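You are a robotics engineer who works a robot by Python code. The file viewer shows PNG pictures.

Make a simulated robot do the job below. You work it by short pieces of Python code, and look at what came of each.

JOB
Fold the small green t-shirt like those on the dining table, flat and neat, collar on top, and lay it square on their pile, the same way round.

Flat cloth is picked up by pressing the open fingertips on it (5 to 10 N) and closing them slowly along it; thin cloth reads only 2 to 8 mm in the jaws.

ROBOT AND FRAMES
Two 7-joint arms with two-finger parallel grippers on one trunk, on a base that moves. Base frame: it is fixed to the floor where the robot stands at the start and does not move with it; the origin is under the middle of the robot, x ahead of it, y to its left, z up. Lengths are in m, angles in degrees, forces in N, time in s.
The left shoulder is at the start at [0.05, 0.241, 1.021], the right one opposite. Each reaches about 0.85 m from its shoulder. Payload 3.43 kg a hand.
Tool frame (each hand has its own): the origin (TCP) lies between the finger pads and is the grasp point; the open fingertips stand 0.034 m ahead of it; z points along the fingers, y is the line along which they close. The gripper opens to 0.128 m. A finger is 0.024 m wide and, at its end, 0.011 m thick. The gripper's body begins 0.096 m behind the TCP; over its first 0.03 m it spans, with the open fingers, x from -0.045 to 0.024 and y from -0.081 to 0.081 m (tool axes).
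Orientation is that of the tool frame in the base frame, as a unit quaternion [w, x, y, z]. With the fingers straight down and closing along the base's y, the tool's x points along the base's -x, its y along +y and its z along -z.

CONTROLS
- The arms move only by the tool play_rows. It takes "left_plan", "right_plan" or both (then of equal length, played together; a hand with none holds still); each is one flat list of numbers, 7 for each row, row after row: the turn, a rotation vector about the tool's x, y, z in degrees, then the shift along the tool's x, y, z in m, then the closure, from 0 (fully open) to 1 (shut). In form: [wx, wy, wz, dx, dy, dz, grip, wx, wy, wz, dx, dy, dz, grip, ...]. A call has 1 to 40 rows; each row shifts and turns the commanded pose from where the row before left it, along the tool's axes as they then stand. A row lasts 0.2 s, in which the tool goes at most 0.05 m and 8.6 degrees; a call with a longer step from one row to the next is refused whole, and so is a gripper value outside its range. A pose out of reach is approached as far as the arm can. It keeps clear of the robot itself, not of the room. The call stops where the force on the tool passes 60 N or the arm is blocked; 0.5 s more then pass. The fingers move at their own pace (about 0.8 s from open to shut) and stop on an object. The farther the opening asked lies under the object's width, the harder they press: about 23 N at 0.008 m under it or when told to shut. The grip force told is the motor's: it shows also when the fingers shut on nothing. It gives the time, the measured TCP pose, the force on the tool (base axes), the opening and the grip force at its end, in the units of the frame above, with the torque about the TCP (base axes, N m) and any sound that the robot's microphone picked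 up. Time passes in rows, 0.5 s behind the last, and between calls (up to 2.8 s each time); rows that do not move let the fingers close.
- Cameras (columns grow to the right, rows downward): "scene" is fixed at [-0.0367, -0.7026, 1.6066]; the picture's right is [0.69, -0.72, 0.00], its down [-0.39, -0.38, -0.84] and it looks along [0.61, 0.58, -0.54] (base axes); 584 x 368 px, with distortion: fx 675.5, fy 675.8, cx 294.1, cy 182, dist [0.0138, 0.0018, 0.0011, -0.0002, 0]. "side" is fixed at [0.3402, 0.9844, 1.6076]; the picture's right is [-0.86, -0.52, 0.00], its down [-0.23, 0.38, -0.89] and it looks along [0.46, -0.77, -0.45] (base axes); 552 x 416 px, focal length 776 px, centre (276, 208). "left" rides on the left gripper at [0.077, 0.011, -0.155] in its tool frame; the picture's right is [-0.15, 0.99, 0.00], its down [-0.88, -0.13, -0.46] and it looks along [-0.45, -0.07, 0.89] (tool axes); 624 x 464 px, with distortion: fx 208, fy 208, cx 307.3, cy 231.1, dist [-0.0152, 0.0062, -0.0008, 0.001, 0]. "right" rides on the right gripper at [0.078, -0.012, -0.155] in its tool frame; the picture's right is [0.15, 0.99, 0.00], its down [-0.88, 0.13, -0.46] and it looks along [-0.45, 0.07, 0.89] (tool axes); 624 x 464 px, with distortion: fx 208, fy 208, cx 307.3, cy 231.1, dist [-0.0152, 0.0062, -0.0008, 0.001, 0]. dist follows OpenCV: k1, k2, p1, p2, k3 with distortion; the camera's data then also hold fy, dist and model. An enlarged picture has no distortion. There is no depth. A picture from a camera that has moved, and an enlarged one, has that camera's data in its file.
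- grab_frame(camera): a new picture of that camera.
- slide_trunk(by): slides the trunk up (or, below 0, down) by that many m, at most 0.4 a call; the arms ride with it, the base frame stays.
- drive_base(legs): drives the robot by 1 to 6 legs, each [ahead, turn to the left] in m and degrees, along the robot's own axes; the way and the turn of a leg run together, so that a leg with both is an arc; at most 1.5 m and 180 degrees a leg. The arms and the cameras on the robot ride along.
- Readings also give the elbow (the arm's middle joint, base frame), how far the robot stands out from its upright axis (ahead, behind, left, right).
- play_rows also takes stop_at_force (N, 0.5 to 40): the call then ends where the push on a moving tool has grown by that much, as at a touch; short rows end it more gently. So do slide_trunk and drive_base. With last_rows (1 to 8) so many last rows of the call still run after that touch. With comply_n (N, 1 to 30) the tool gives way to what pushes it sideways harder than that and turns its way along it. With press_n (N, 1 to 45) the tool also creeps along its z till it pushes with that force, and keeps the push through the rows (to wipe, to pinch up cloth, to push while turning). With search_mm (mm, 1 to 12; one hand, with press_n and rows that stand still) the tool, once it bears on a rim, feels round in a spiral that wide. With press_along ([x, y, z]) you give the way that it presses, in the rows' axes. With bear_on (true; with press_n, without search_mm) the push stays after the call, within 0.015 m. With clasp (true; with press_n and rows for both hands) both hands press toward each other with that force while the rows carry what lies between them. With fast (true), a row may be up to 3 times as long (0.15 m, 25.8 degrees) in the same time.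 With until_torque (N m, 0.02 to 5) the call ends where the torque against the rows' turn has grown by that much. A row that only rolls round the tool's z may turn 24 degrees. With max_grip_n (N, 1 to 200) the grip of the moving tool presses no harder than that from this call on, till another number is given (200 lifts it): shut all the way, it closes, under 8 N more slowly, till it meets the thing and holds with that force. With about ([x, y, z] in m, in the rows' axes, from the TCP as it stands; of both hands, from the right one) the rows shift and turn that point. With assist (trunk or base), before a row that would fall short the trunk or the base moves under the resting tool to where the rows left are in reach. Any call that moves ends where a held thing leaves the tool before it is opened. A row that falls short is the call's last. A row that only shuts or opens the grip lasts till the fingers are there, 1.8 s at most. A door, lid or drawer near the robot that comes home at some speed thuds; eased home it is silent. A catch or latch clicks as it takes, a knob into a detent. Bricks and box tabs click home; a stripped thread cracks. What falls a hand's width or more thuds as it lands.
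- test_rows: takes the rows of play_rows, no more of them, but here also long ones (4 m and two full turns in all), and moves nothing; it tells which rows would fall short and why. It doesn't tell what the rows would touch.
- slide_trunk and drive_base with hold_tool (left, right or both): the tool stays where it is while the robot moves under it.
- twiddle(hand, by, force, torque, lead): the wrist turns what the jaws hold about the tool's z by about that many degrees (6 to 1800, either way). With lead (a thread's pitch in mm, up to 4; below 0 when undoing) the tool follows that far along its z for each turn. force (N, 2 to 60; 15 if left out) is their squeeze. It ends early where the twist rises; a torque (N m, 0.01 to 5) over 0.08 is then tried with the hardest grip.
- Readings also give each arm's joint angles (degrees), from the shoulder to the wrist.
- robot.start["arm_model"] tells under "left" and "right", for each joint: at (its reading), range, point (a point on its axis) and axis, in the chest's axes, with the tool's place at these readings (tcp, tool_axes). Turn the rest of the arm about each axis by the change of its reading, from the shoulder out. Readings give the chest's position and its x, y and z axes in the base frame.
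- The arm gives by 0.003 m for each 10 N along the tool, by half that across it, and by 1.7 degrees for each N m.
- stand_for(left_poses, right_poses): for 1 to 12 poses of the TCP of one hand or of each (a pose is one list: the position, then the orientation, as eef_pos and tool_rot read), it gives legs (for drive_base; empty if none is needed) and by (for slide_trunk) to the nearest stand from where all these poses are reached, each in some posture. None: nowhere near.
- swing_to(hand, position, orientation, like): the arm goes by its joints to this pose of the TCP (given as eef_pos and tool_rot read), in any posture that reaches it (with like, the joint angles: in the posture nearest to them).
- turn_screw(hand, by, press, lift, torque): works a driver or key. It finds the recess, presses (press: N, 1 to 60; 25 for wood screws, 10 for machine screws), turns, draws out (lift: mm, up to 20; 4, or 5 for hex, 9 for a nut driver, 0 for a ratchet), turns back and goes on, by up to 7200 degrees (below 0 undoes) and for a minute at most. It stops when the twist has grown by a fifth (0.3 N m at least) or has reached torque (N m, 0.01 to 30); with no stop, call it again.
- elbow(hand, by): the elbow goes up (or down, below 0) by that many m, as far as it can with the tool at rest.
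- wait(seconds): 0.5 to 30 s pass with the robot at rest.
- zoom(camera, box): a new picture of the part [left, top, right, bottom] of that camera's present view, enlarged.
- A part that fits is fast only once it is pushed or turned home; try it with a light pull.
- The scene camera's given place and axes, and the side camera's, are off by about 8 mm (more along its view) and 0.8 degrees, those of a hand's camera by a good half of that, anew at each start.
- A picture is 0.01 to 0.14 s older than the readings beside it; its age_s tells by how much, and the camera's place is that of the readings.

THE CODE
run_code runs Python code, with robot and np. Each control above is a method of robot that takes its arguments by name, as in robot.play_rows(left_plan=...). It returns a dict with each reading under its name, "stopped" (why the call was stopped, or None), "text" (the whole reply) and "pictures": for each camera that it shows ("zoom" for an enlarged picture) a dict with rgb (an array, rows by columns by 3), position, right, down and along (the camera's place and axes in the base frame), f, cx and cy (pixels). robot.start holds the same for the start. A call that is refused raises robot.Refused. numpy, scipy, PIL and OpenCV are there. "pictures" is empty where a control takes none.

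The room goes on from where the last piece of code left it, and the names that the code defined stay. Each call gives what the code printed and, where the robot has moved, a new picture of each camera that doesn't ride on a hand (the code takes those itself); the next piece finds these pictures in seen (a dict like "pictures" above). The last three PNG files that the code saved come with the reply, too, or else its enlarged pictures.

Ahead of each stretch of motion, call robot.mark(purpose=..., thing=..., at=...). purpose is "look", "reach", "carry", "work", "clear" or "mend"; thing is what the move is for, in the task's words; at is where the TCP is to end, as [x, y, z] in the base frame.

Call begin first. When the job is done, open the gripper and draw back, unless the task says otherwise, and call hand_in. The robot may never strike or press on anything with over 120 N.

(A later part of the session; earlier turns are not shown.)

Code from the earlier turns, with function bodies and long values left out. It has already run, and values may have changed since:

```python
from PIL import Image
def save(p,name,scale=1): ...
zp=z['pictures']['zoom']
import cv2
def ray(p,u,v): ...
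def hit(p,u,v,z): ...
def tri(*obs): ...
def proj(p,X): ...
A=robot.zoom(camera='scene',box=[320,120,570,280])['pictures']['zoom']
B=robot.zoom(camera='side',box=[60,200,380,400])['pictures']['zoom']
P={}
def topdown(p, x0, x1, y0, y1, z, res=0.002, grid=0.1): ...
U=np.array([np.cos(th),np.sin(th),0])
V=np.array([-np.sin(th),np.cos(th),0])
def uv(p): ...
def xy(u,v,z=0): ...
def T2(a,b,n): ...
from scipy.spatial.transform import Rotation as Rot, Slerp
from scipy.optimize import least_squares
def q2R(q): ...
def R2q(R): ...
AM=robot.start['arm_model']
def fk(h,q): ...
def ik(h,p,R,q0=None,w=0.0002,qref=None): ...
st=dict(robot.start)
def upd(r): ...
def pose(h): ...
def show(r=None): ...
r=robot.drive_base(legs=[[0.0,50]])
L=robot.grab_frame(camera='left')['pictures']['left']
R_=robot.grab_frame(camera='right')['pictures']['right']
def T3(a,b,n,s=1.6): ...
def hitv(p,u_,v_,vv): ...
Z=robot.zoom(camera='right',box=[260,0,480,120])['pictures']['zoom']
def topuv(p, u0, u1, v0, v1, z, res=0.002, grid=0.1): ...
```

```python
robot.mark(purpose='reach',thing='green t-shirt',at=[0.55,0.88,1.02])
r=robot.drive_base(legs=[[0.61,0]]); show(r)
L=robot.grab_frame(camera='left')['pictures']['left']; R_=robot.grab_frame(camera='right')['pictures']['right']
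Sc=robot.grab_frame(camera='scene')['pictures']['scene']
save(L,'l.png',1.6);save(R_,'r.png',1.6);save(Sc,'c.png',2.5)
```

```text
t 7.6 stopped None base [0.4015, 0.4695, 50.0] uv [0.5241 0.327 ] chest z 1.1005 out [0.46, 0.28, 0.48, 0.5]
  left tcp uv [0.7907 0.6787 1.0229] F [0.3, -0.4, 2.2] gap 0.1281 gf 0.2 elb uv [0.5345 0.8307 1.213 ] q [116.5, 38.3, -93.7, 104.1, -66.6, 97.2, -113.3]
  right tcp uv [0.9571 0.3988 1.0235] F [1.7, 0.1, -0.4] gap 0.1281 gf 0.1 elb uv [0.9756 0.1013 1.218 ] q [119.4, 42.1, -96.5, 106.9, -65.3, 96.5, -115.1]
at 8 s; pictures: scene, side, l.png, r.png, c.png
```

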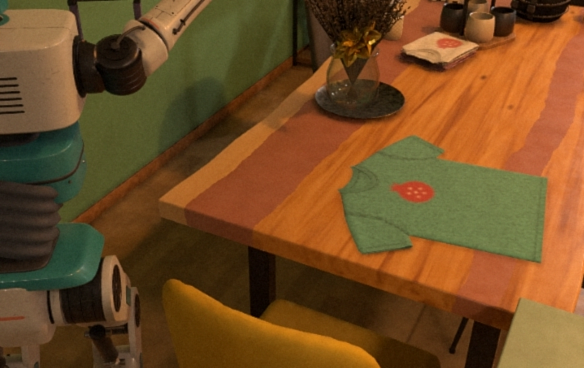

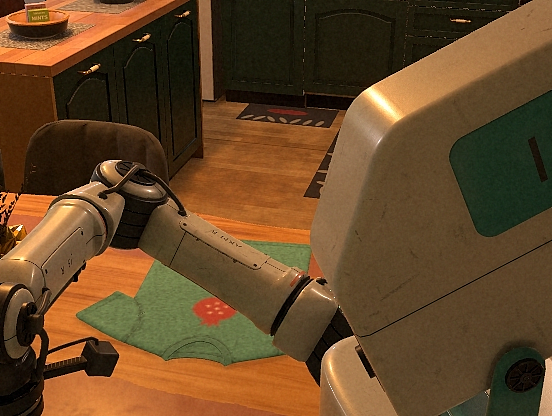

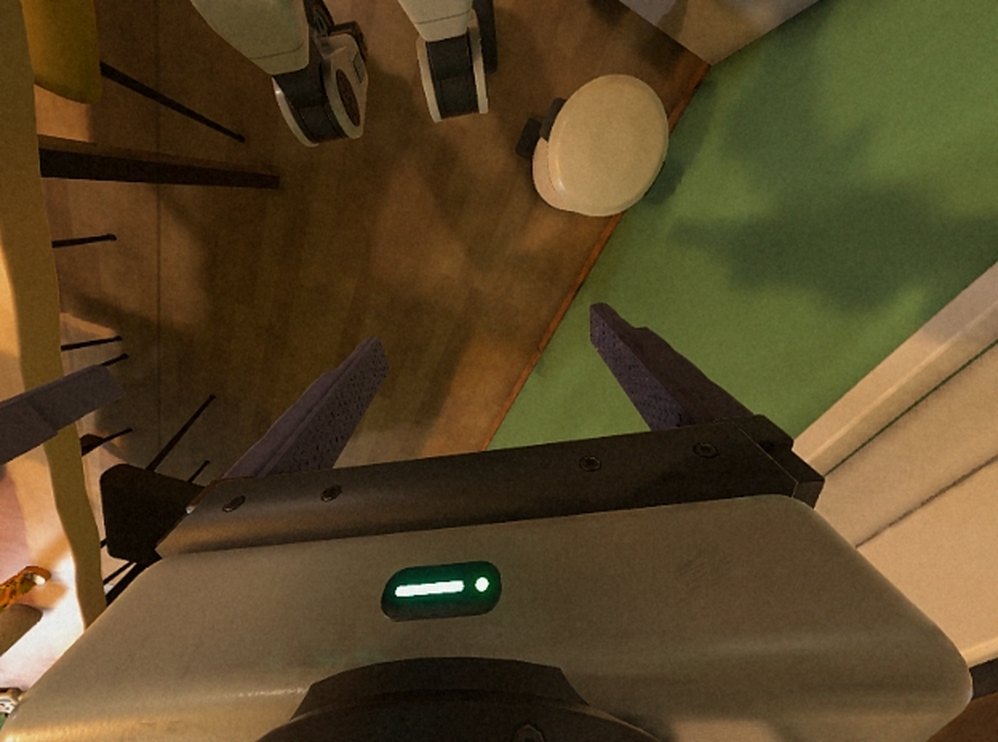

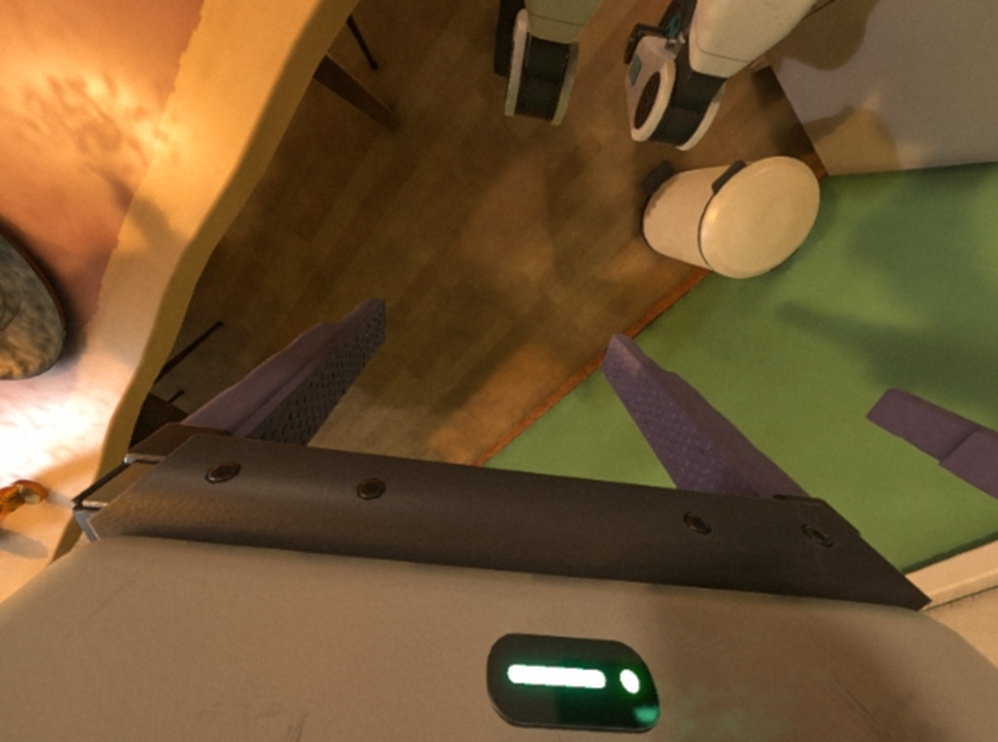

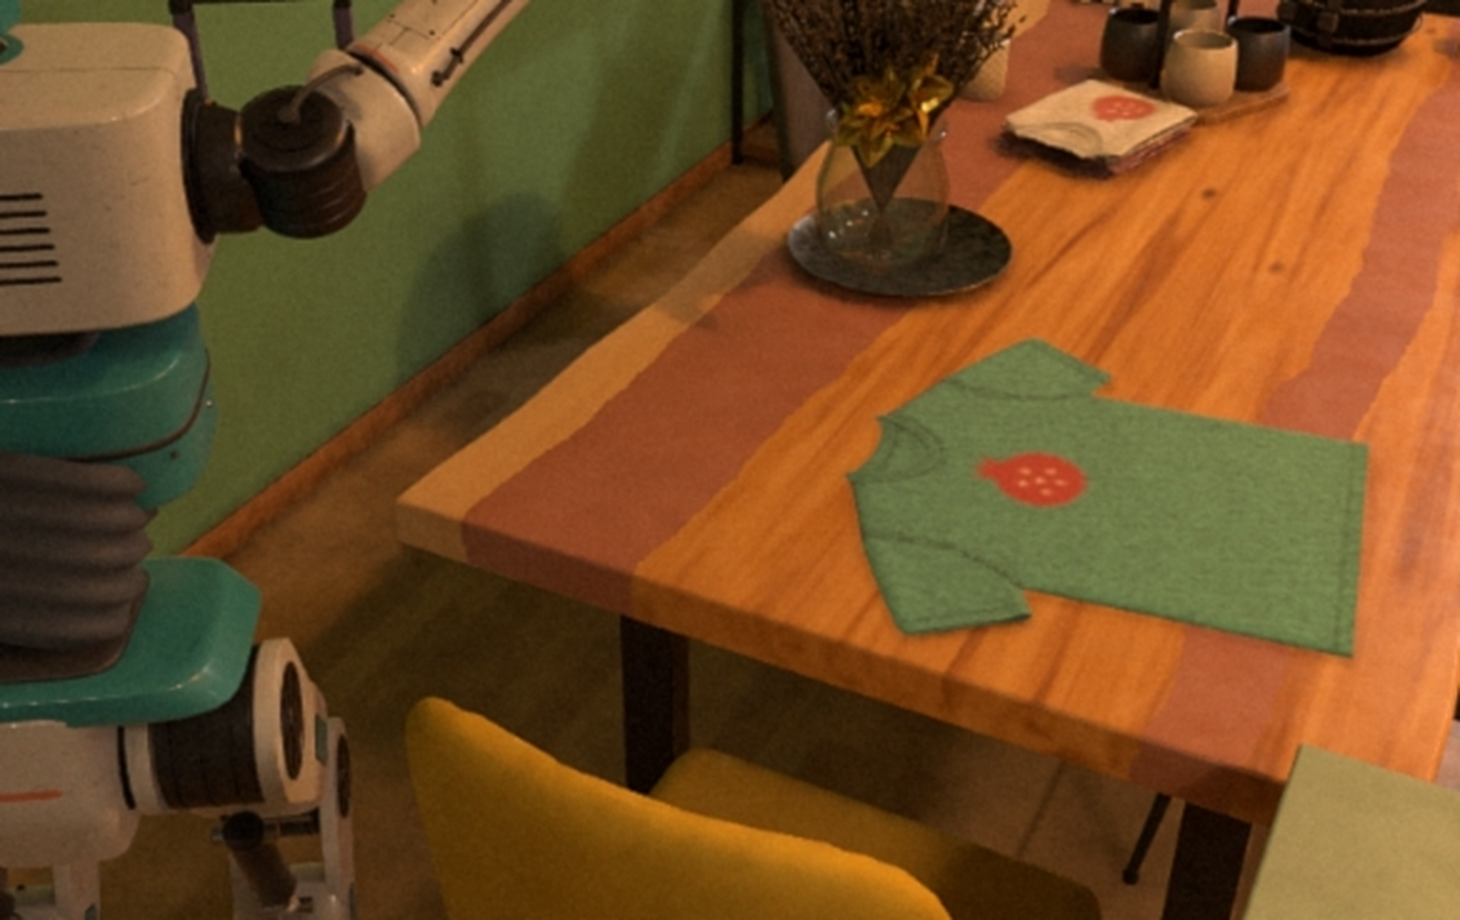

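```python
Image.fromarray(np.hstack([topuv(L,0.6,2.8,-0.5,0.6,0.76,0.0025,0.1),topuv(R_,0.6,2.8,-0.5,0.6,0.76,0.0025,0.1)])).save('a.png')
Image.fromarray(np.hstack([topuv(L,0.3,2.8,-0.6,1.2,0.0,0.003,0.1),topuv(R_,0.3,2.8,-0.6,1.2,0.0,0.003,0.1)])).save('b.png')
Z=robot.zoom(camera='left',box=[0,240,200,464])['pictures']['zoom']; save(Z,'c.png',2)
# my own body on planes through it
b=np.array(st['chest position']); ax=np.array(st['chest axes'])
def inbody(p,a): 
    return ax@(p-b*[1,1,0])
def hitbody(pc,px,axis,val):
    o,d=ray(pc,*px); oo=inbody(o,0); dd=ax@d; t=(val-oo[axis])/dd[axis]; return oo+t*dd
for n,px,axis,val in [('hip outer',(300,715),1,-0.19),('hip outer',(300,715),0,-0.13),('plate front',(235,570),1,-0.11),('plate rear',(205,700),1,-0.12),('belly',(212,400),1,-0.11),('chest',(200,290),1,-0.15)]:
    print(n,hitbody(Sc,(px[0]/2.5,px[1]/2.5),axis,val))
```

```text
hip outer [-0.1441 -0.19    0.7175]
hip outer [-0.13   -0.1868  0.7054]
plate front [ 0.0624 -0.11    0.7121]
plate rear [-0.1409 -0.12    0.7365]
belly [ 0.0972 -0.11    0.8662]
chest [-0.0373 -0.15    1.0375]
at 8 s; pictures: a.png, b.png, c.png
```

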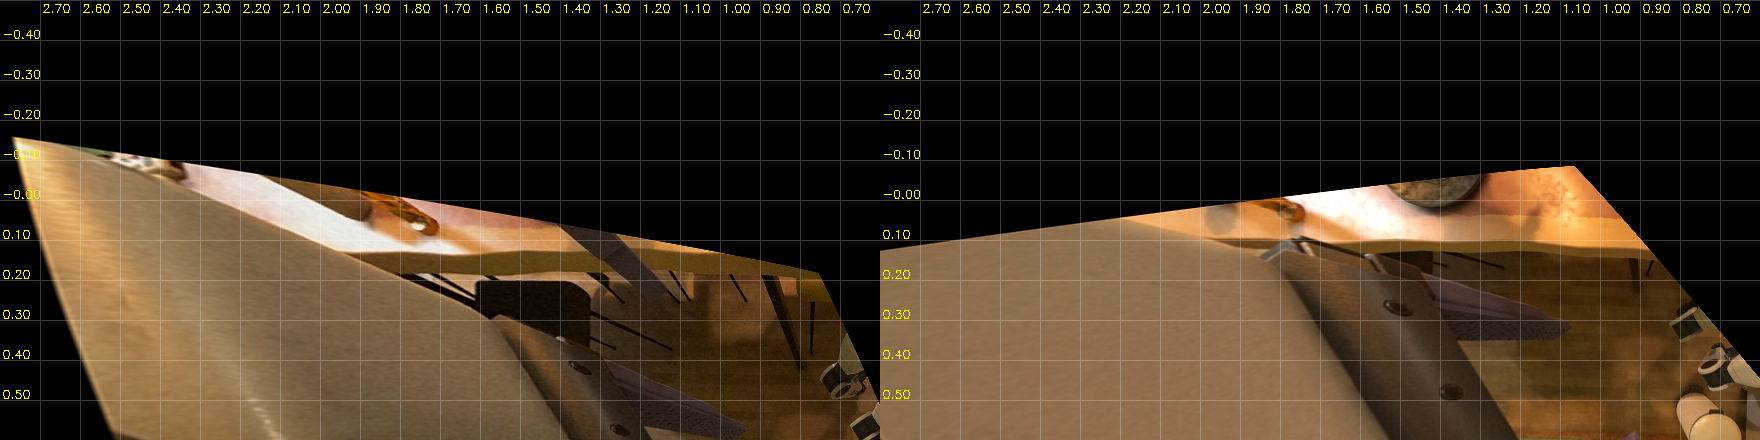

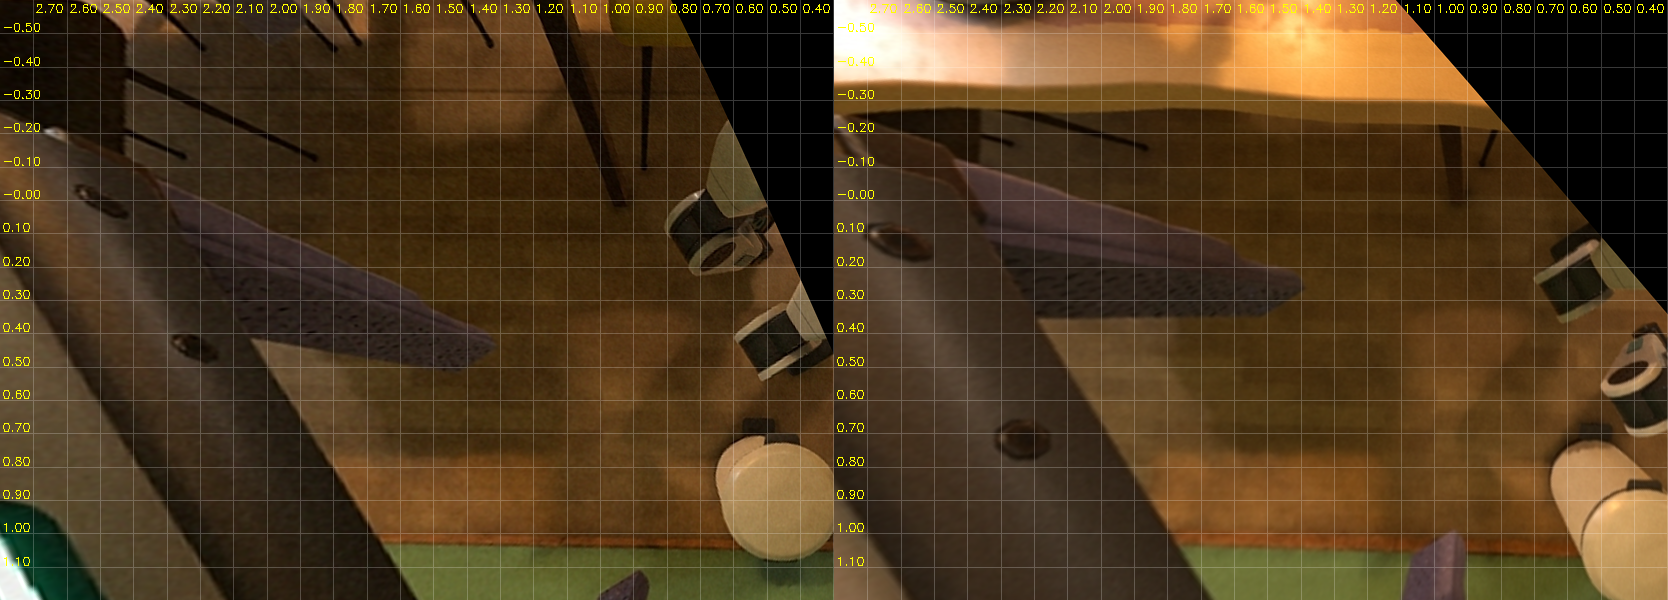

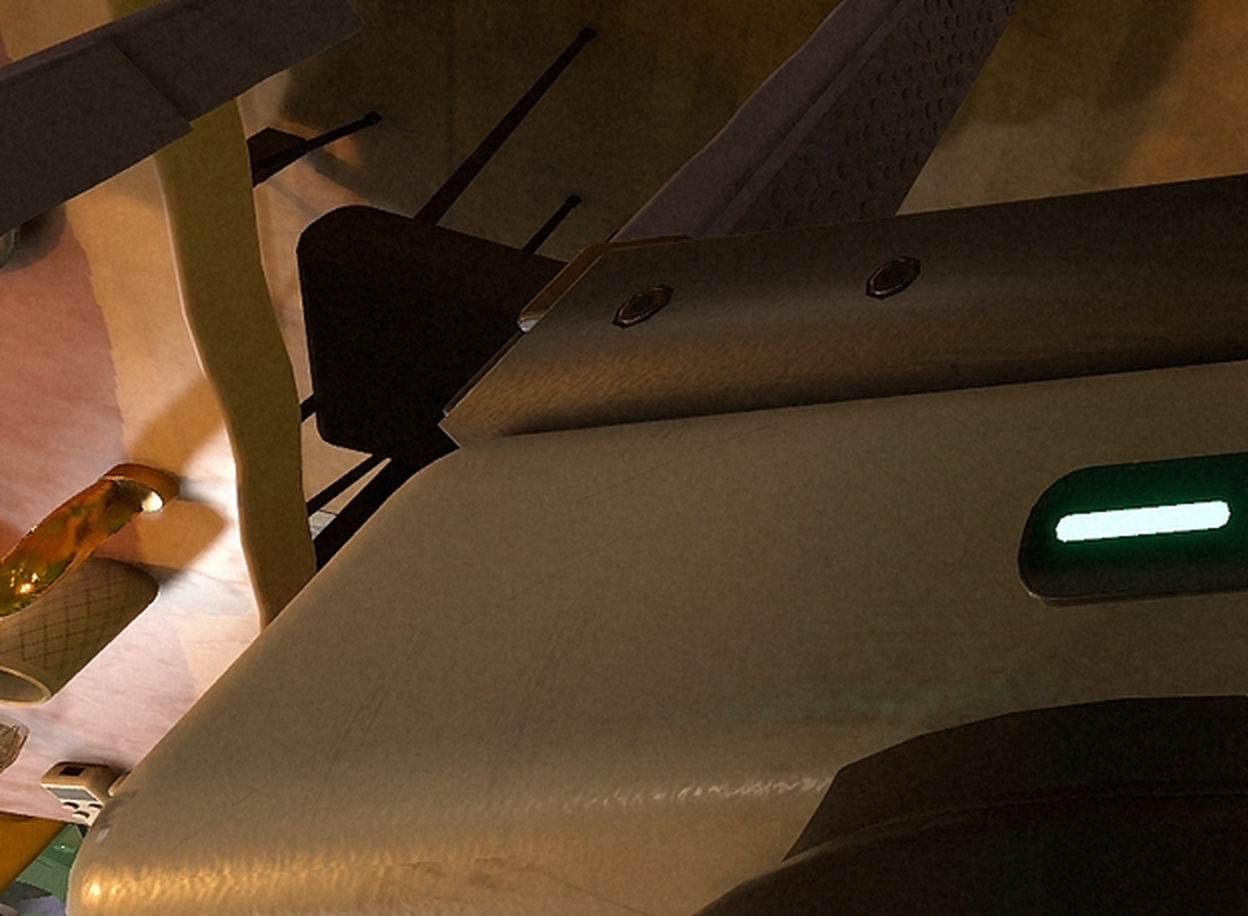

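```python
robot.mark(purpose='reach',thing='green t-shirt',at=list(xy(1.0,0.03,1.02)))
r=robot.drive_base(legs=[[0.275,-30],[0.0,-82]]); show(r)
L=robot.grab_frame(camera='left')['pictures']['left']; R_=robot.grab_frame(camera='right')['pictures']['right']
Sc=robot.grab_frame(camera='scene')['pictures']['scene']
save(L,'l.png',1.6);save(R_,'r.png',1.6);save(Sc,'c.png',2.5)
```

```text
t 13.1 stopped None base [0.6228, 0.6273, -62.3] uv [0.7826 0.411 ] chest z 1.1005 out [0.46, 0.28, 0.48, 0.5]
  left tcp uv [1.0051 0.0292 1.0232] F [0.9, -0.6, 0.5] gap 0.1281 gf 0.0 elb uv [1.2414 0.2094 1.213 ] q [116.4, 38.3, -93.6, 104.2, -66.7, 97.3, -113.2]
  right tcp uv [ 0.6834 -0.0218  1.0239] F [-0.7, 0.3, 0.9] gap 0.1281 gf 0.1 elb uv [0.4008 0.0707 1.217 ] q [119.3, 42.2, -96.4, 106.9, -65.4, 96.5, -115.1]
at 13 s; pictures: scene, side, l.png, r.png, c.png
```

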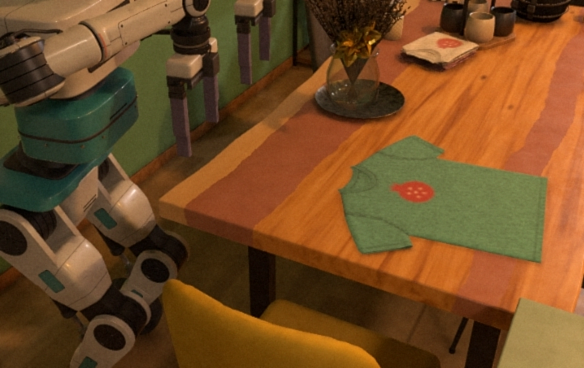

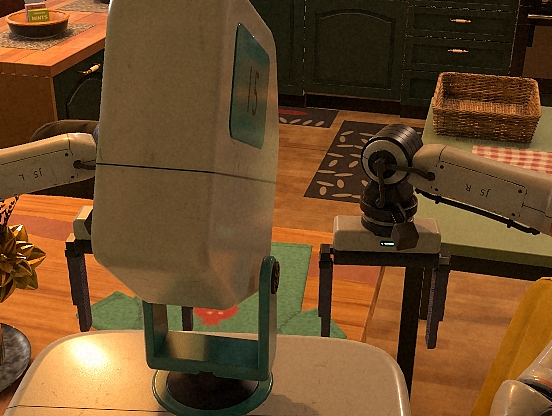

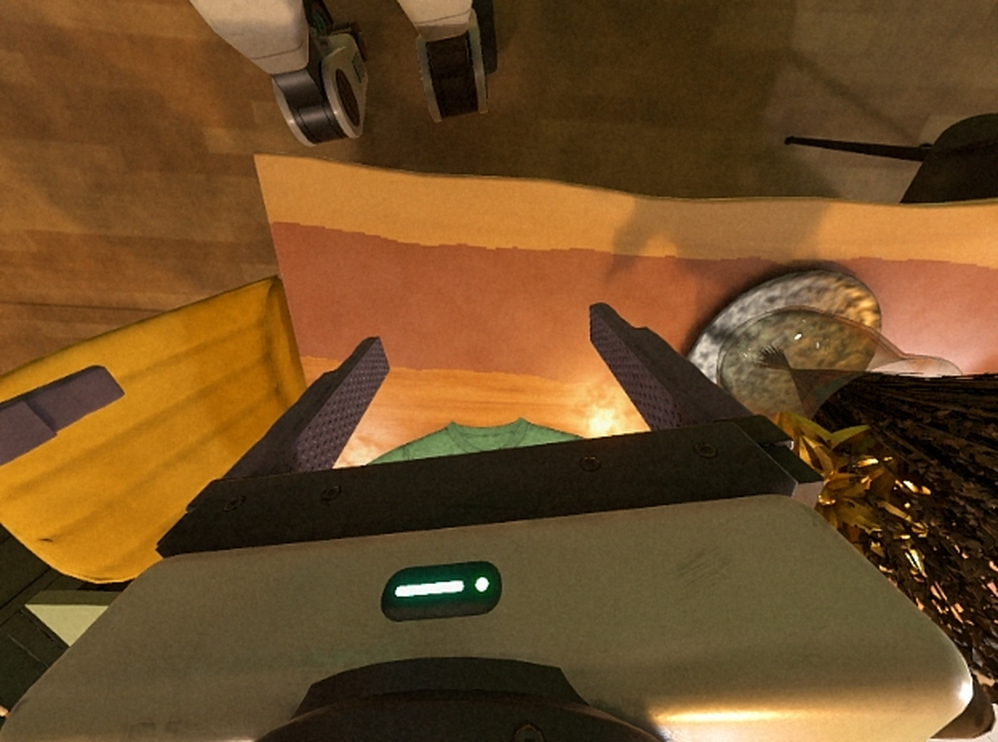

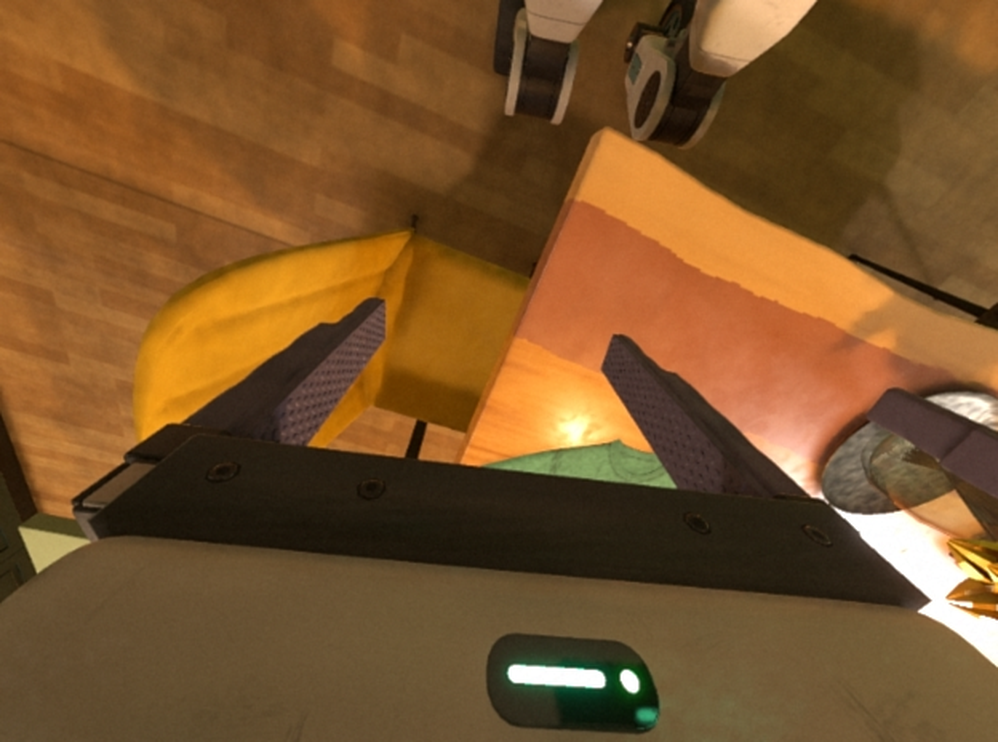

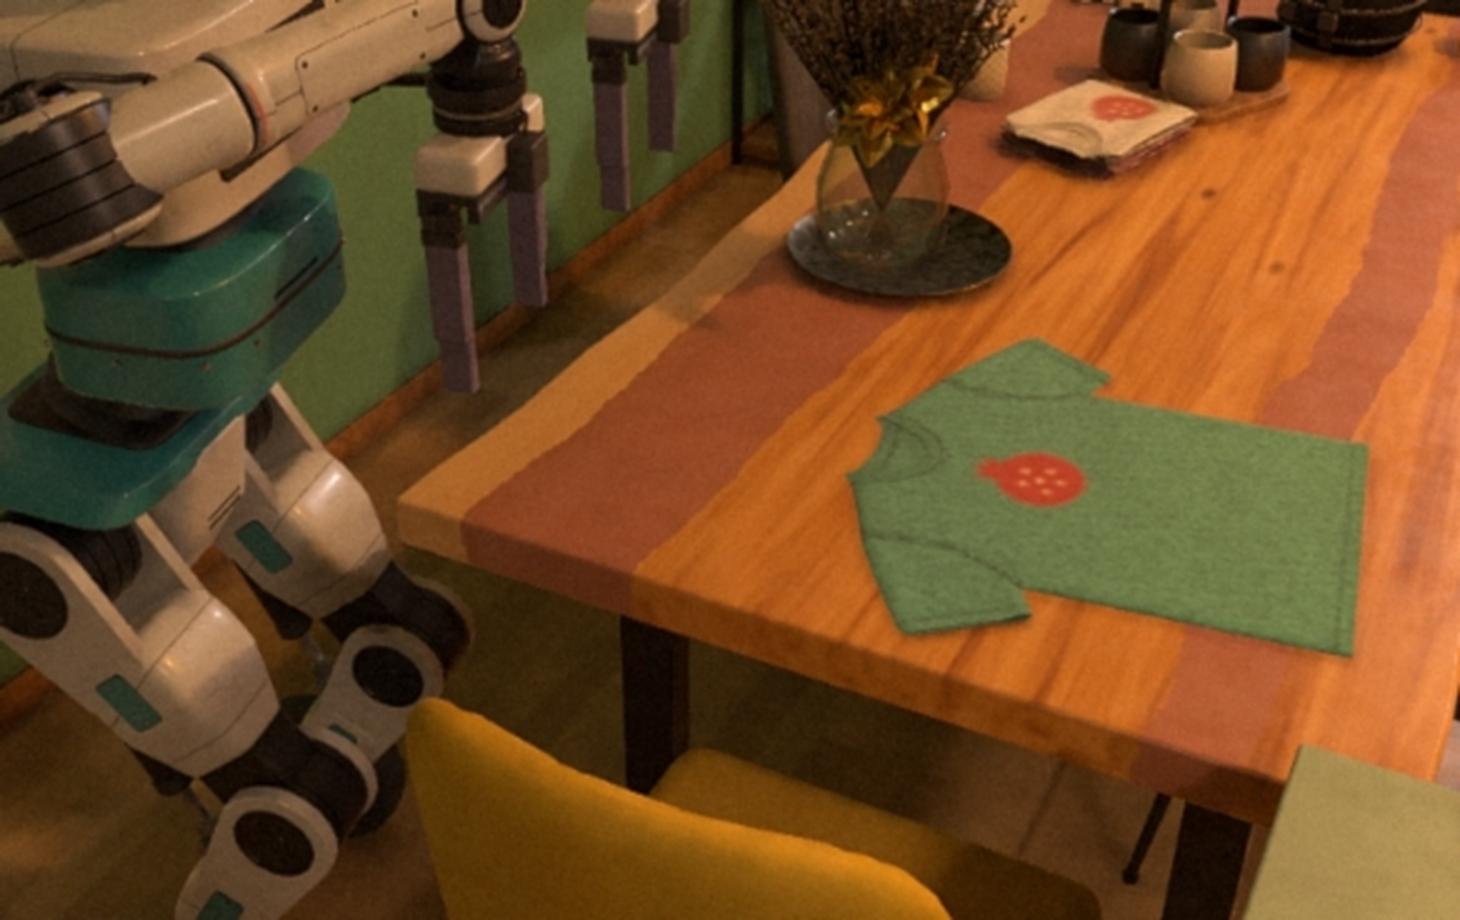

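```python
def tipcorners(h,gap=None,ps=None):
    p,R=pose(h) if ps is None else ps
    g=(st[h+'_finger_gap'] if gap is None else gap)/2
    out=[]
    for s in(-1,1):
        out.append([p+R@np.array([x,s*y,0.034]) for x,y in[(-0.012,g),(0.012,g),(0.012,g+0.011),(-0.012,g+0.011)]])
    return np.array(out)
def overlay(pc,polys,name,scale=2,col=(0,255,255)):
    im=cv2.resize(np.ascontiguousarray(pc['rgb']),None,fx=scale,fy=scale,interpolation=cv2.INTER_CUBIC)
    for pl in polys:
        w=(proj(pc,np.array(pl))+0.5)*scale-0.5
        cv2.polylines(im,[np.round(w*8).astype(np.int32)],True,col,1,cv2.LINE_AA,3)
    if name: Image.fromarray(im).save(name)
    return im
Z=robot.zoom(camera='scene',box=[150,40,330,170])['pictures']['zoom']
overlay(Z,list(tipcorners('left'))+list(tipcorners('right')),'a.png',2.5)
ZL=robot.zoom(camera='left',box=[200,160,420,320])['pictures']['zoom']
ZR=robot.zoom(camera='right',box=[200,160,420,320])['pictures']['zoom']
Image.fromarray(np.vstack([overlay(ZL,list(tipcorners('left')),None,1.6),overlay(ZR,list(tipcorners('right')),None,1.6)])).save('b.png')
Image.fromarray(np.hstack([topuv(p,0.65,1.55,-0.35,0.25,0.76,0.0015,0.1) for p in (L,R_,Sc)])).save('c.png')
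print(tri((L,255/1.6,154/1.6),(R_,606/1.6,127/1.6)),tri((L,452/1.6,422/1.6),(R_,620/1.6,440/1.6)))
```

```text
(array([0.668 , 0.3665, 0.7647]), [0.0062, 0.0062]) (array([0.9678, 0.1011, 0.7683]), [0.0017, 0.0017])
at 13 s; pictures: a.png, b.png, c.png
```

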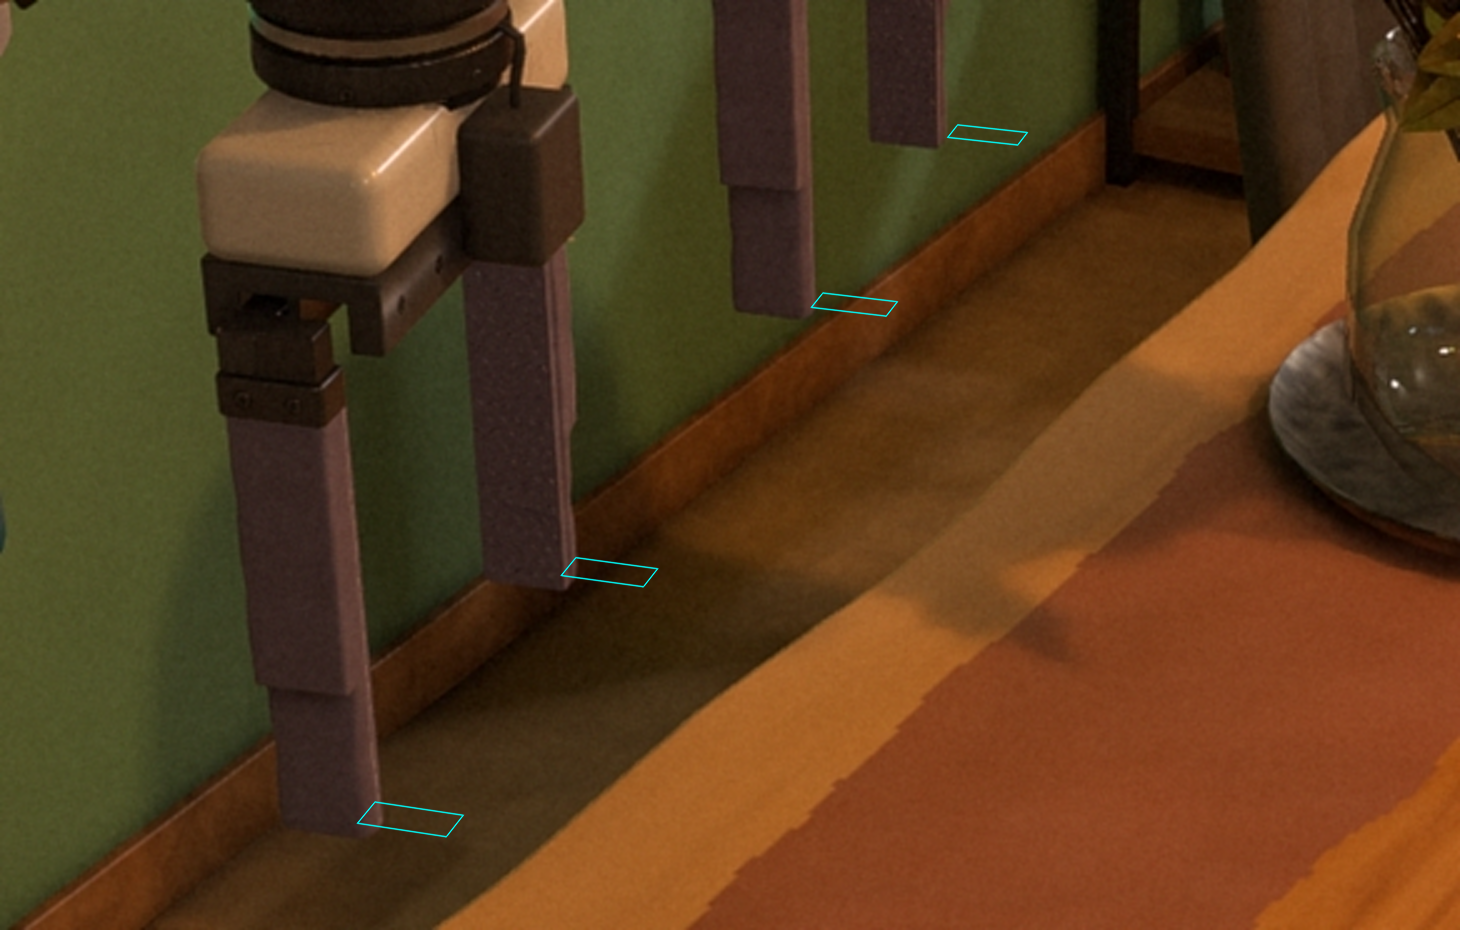

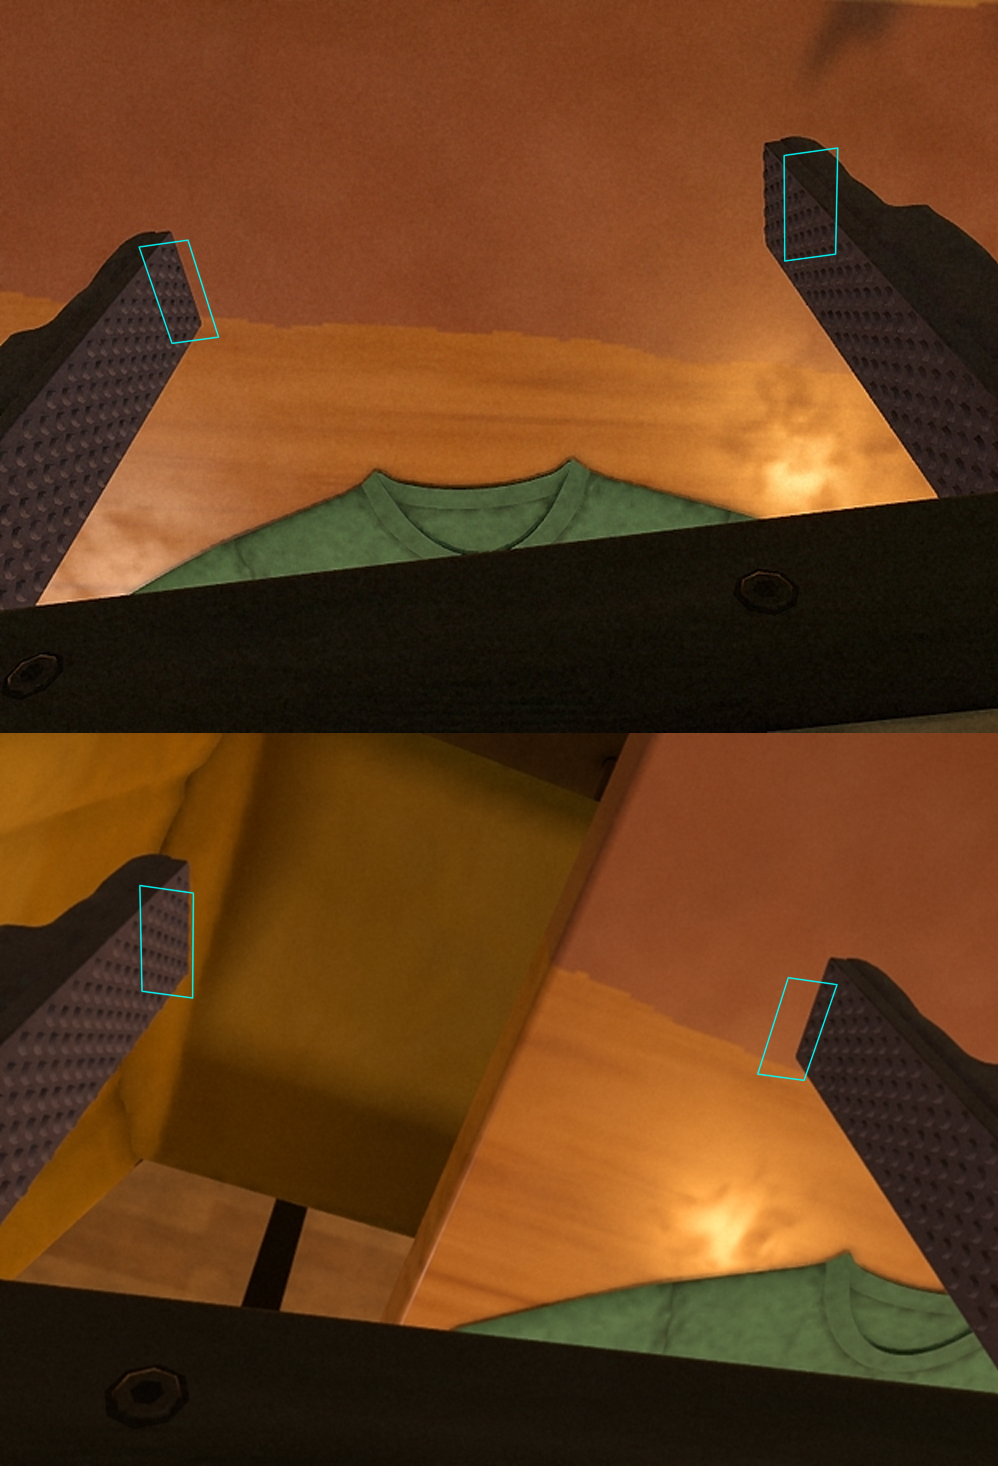

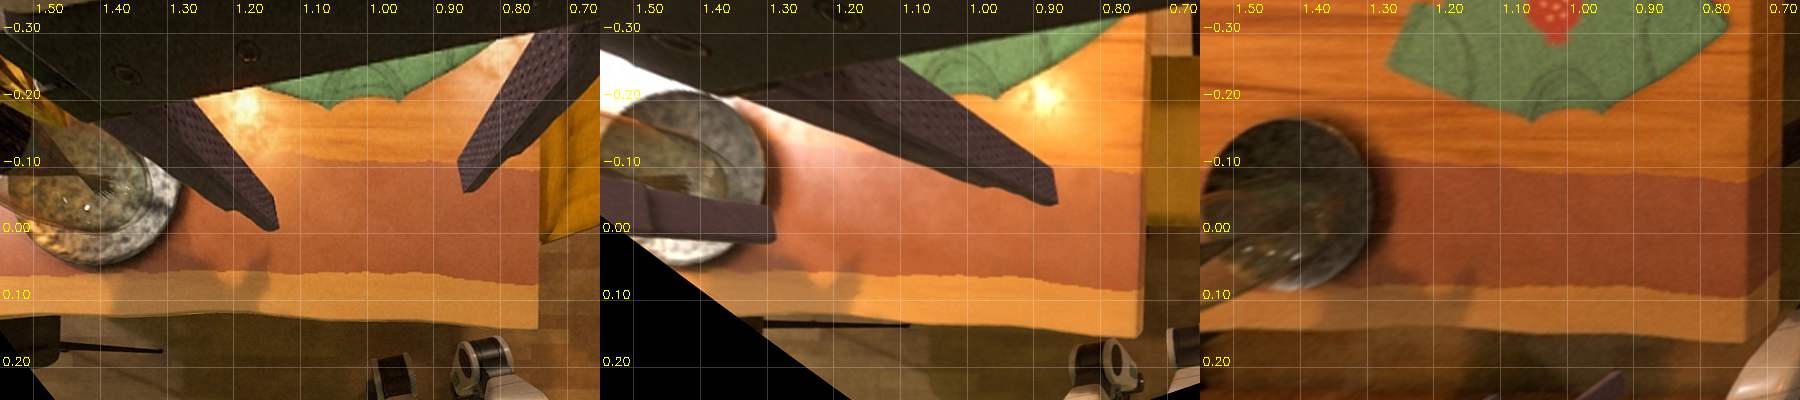

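```python
Zs0=Z; ZL0=ZL; ZR0=ZR; L0=L; R0=R_; Sc0=Sc; pose0={h:pose(h) for h in('left','right')}; tips0={h:tipcorners(h) for h in('left','right')}
Zd=robot.zoom(camera='side',box=[300,270,460,390])['pictures']['zoom']
overlay(Zd,list(tipcorners('right')),'a.png',2)
Zc=robot.zoom(camera='scene',box=[150,170,290,260])['pictures']['zoom']; save(Zc,'b.png',2)
ZL1=robot.zoom(camera='left',box=[130,80,330,280])['pictures']['zoom']
ZR1=robot.zoom(camera='right',box=[260,60,460,260])['pictures']['zoom']
Image.fromarray(np.hstack([overlay(ZL1,[],None,1.5),overlay(ZR1,[],None,1.5)])).save('c.png'); print(ZL1['rgb'].shape)
```

```text
(458, 624, 3)
at 13 s; pictures: a.png, b.png, c.png
```

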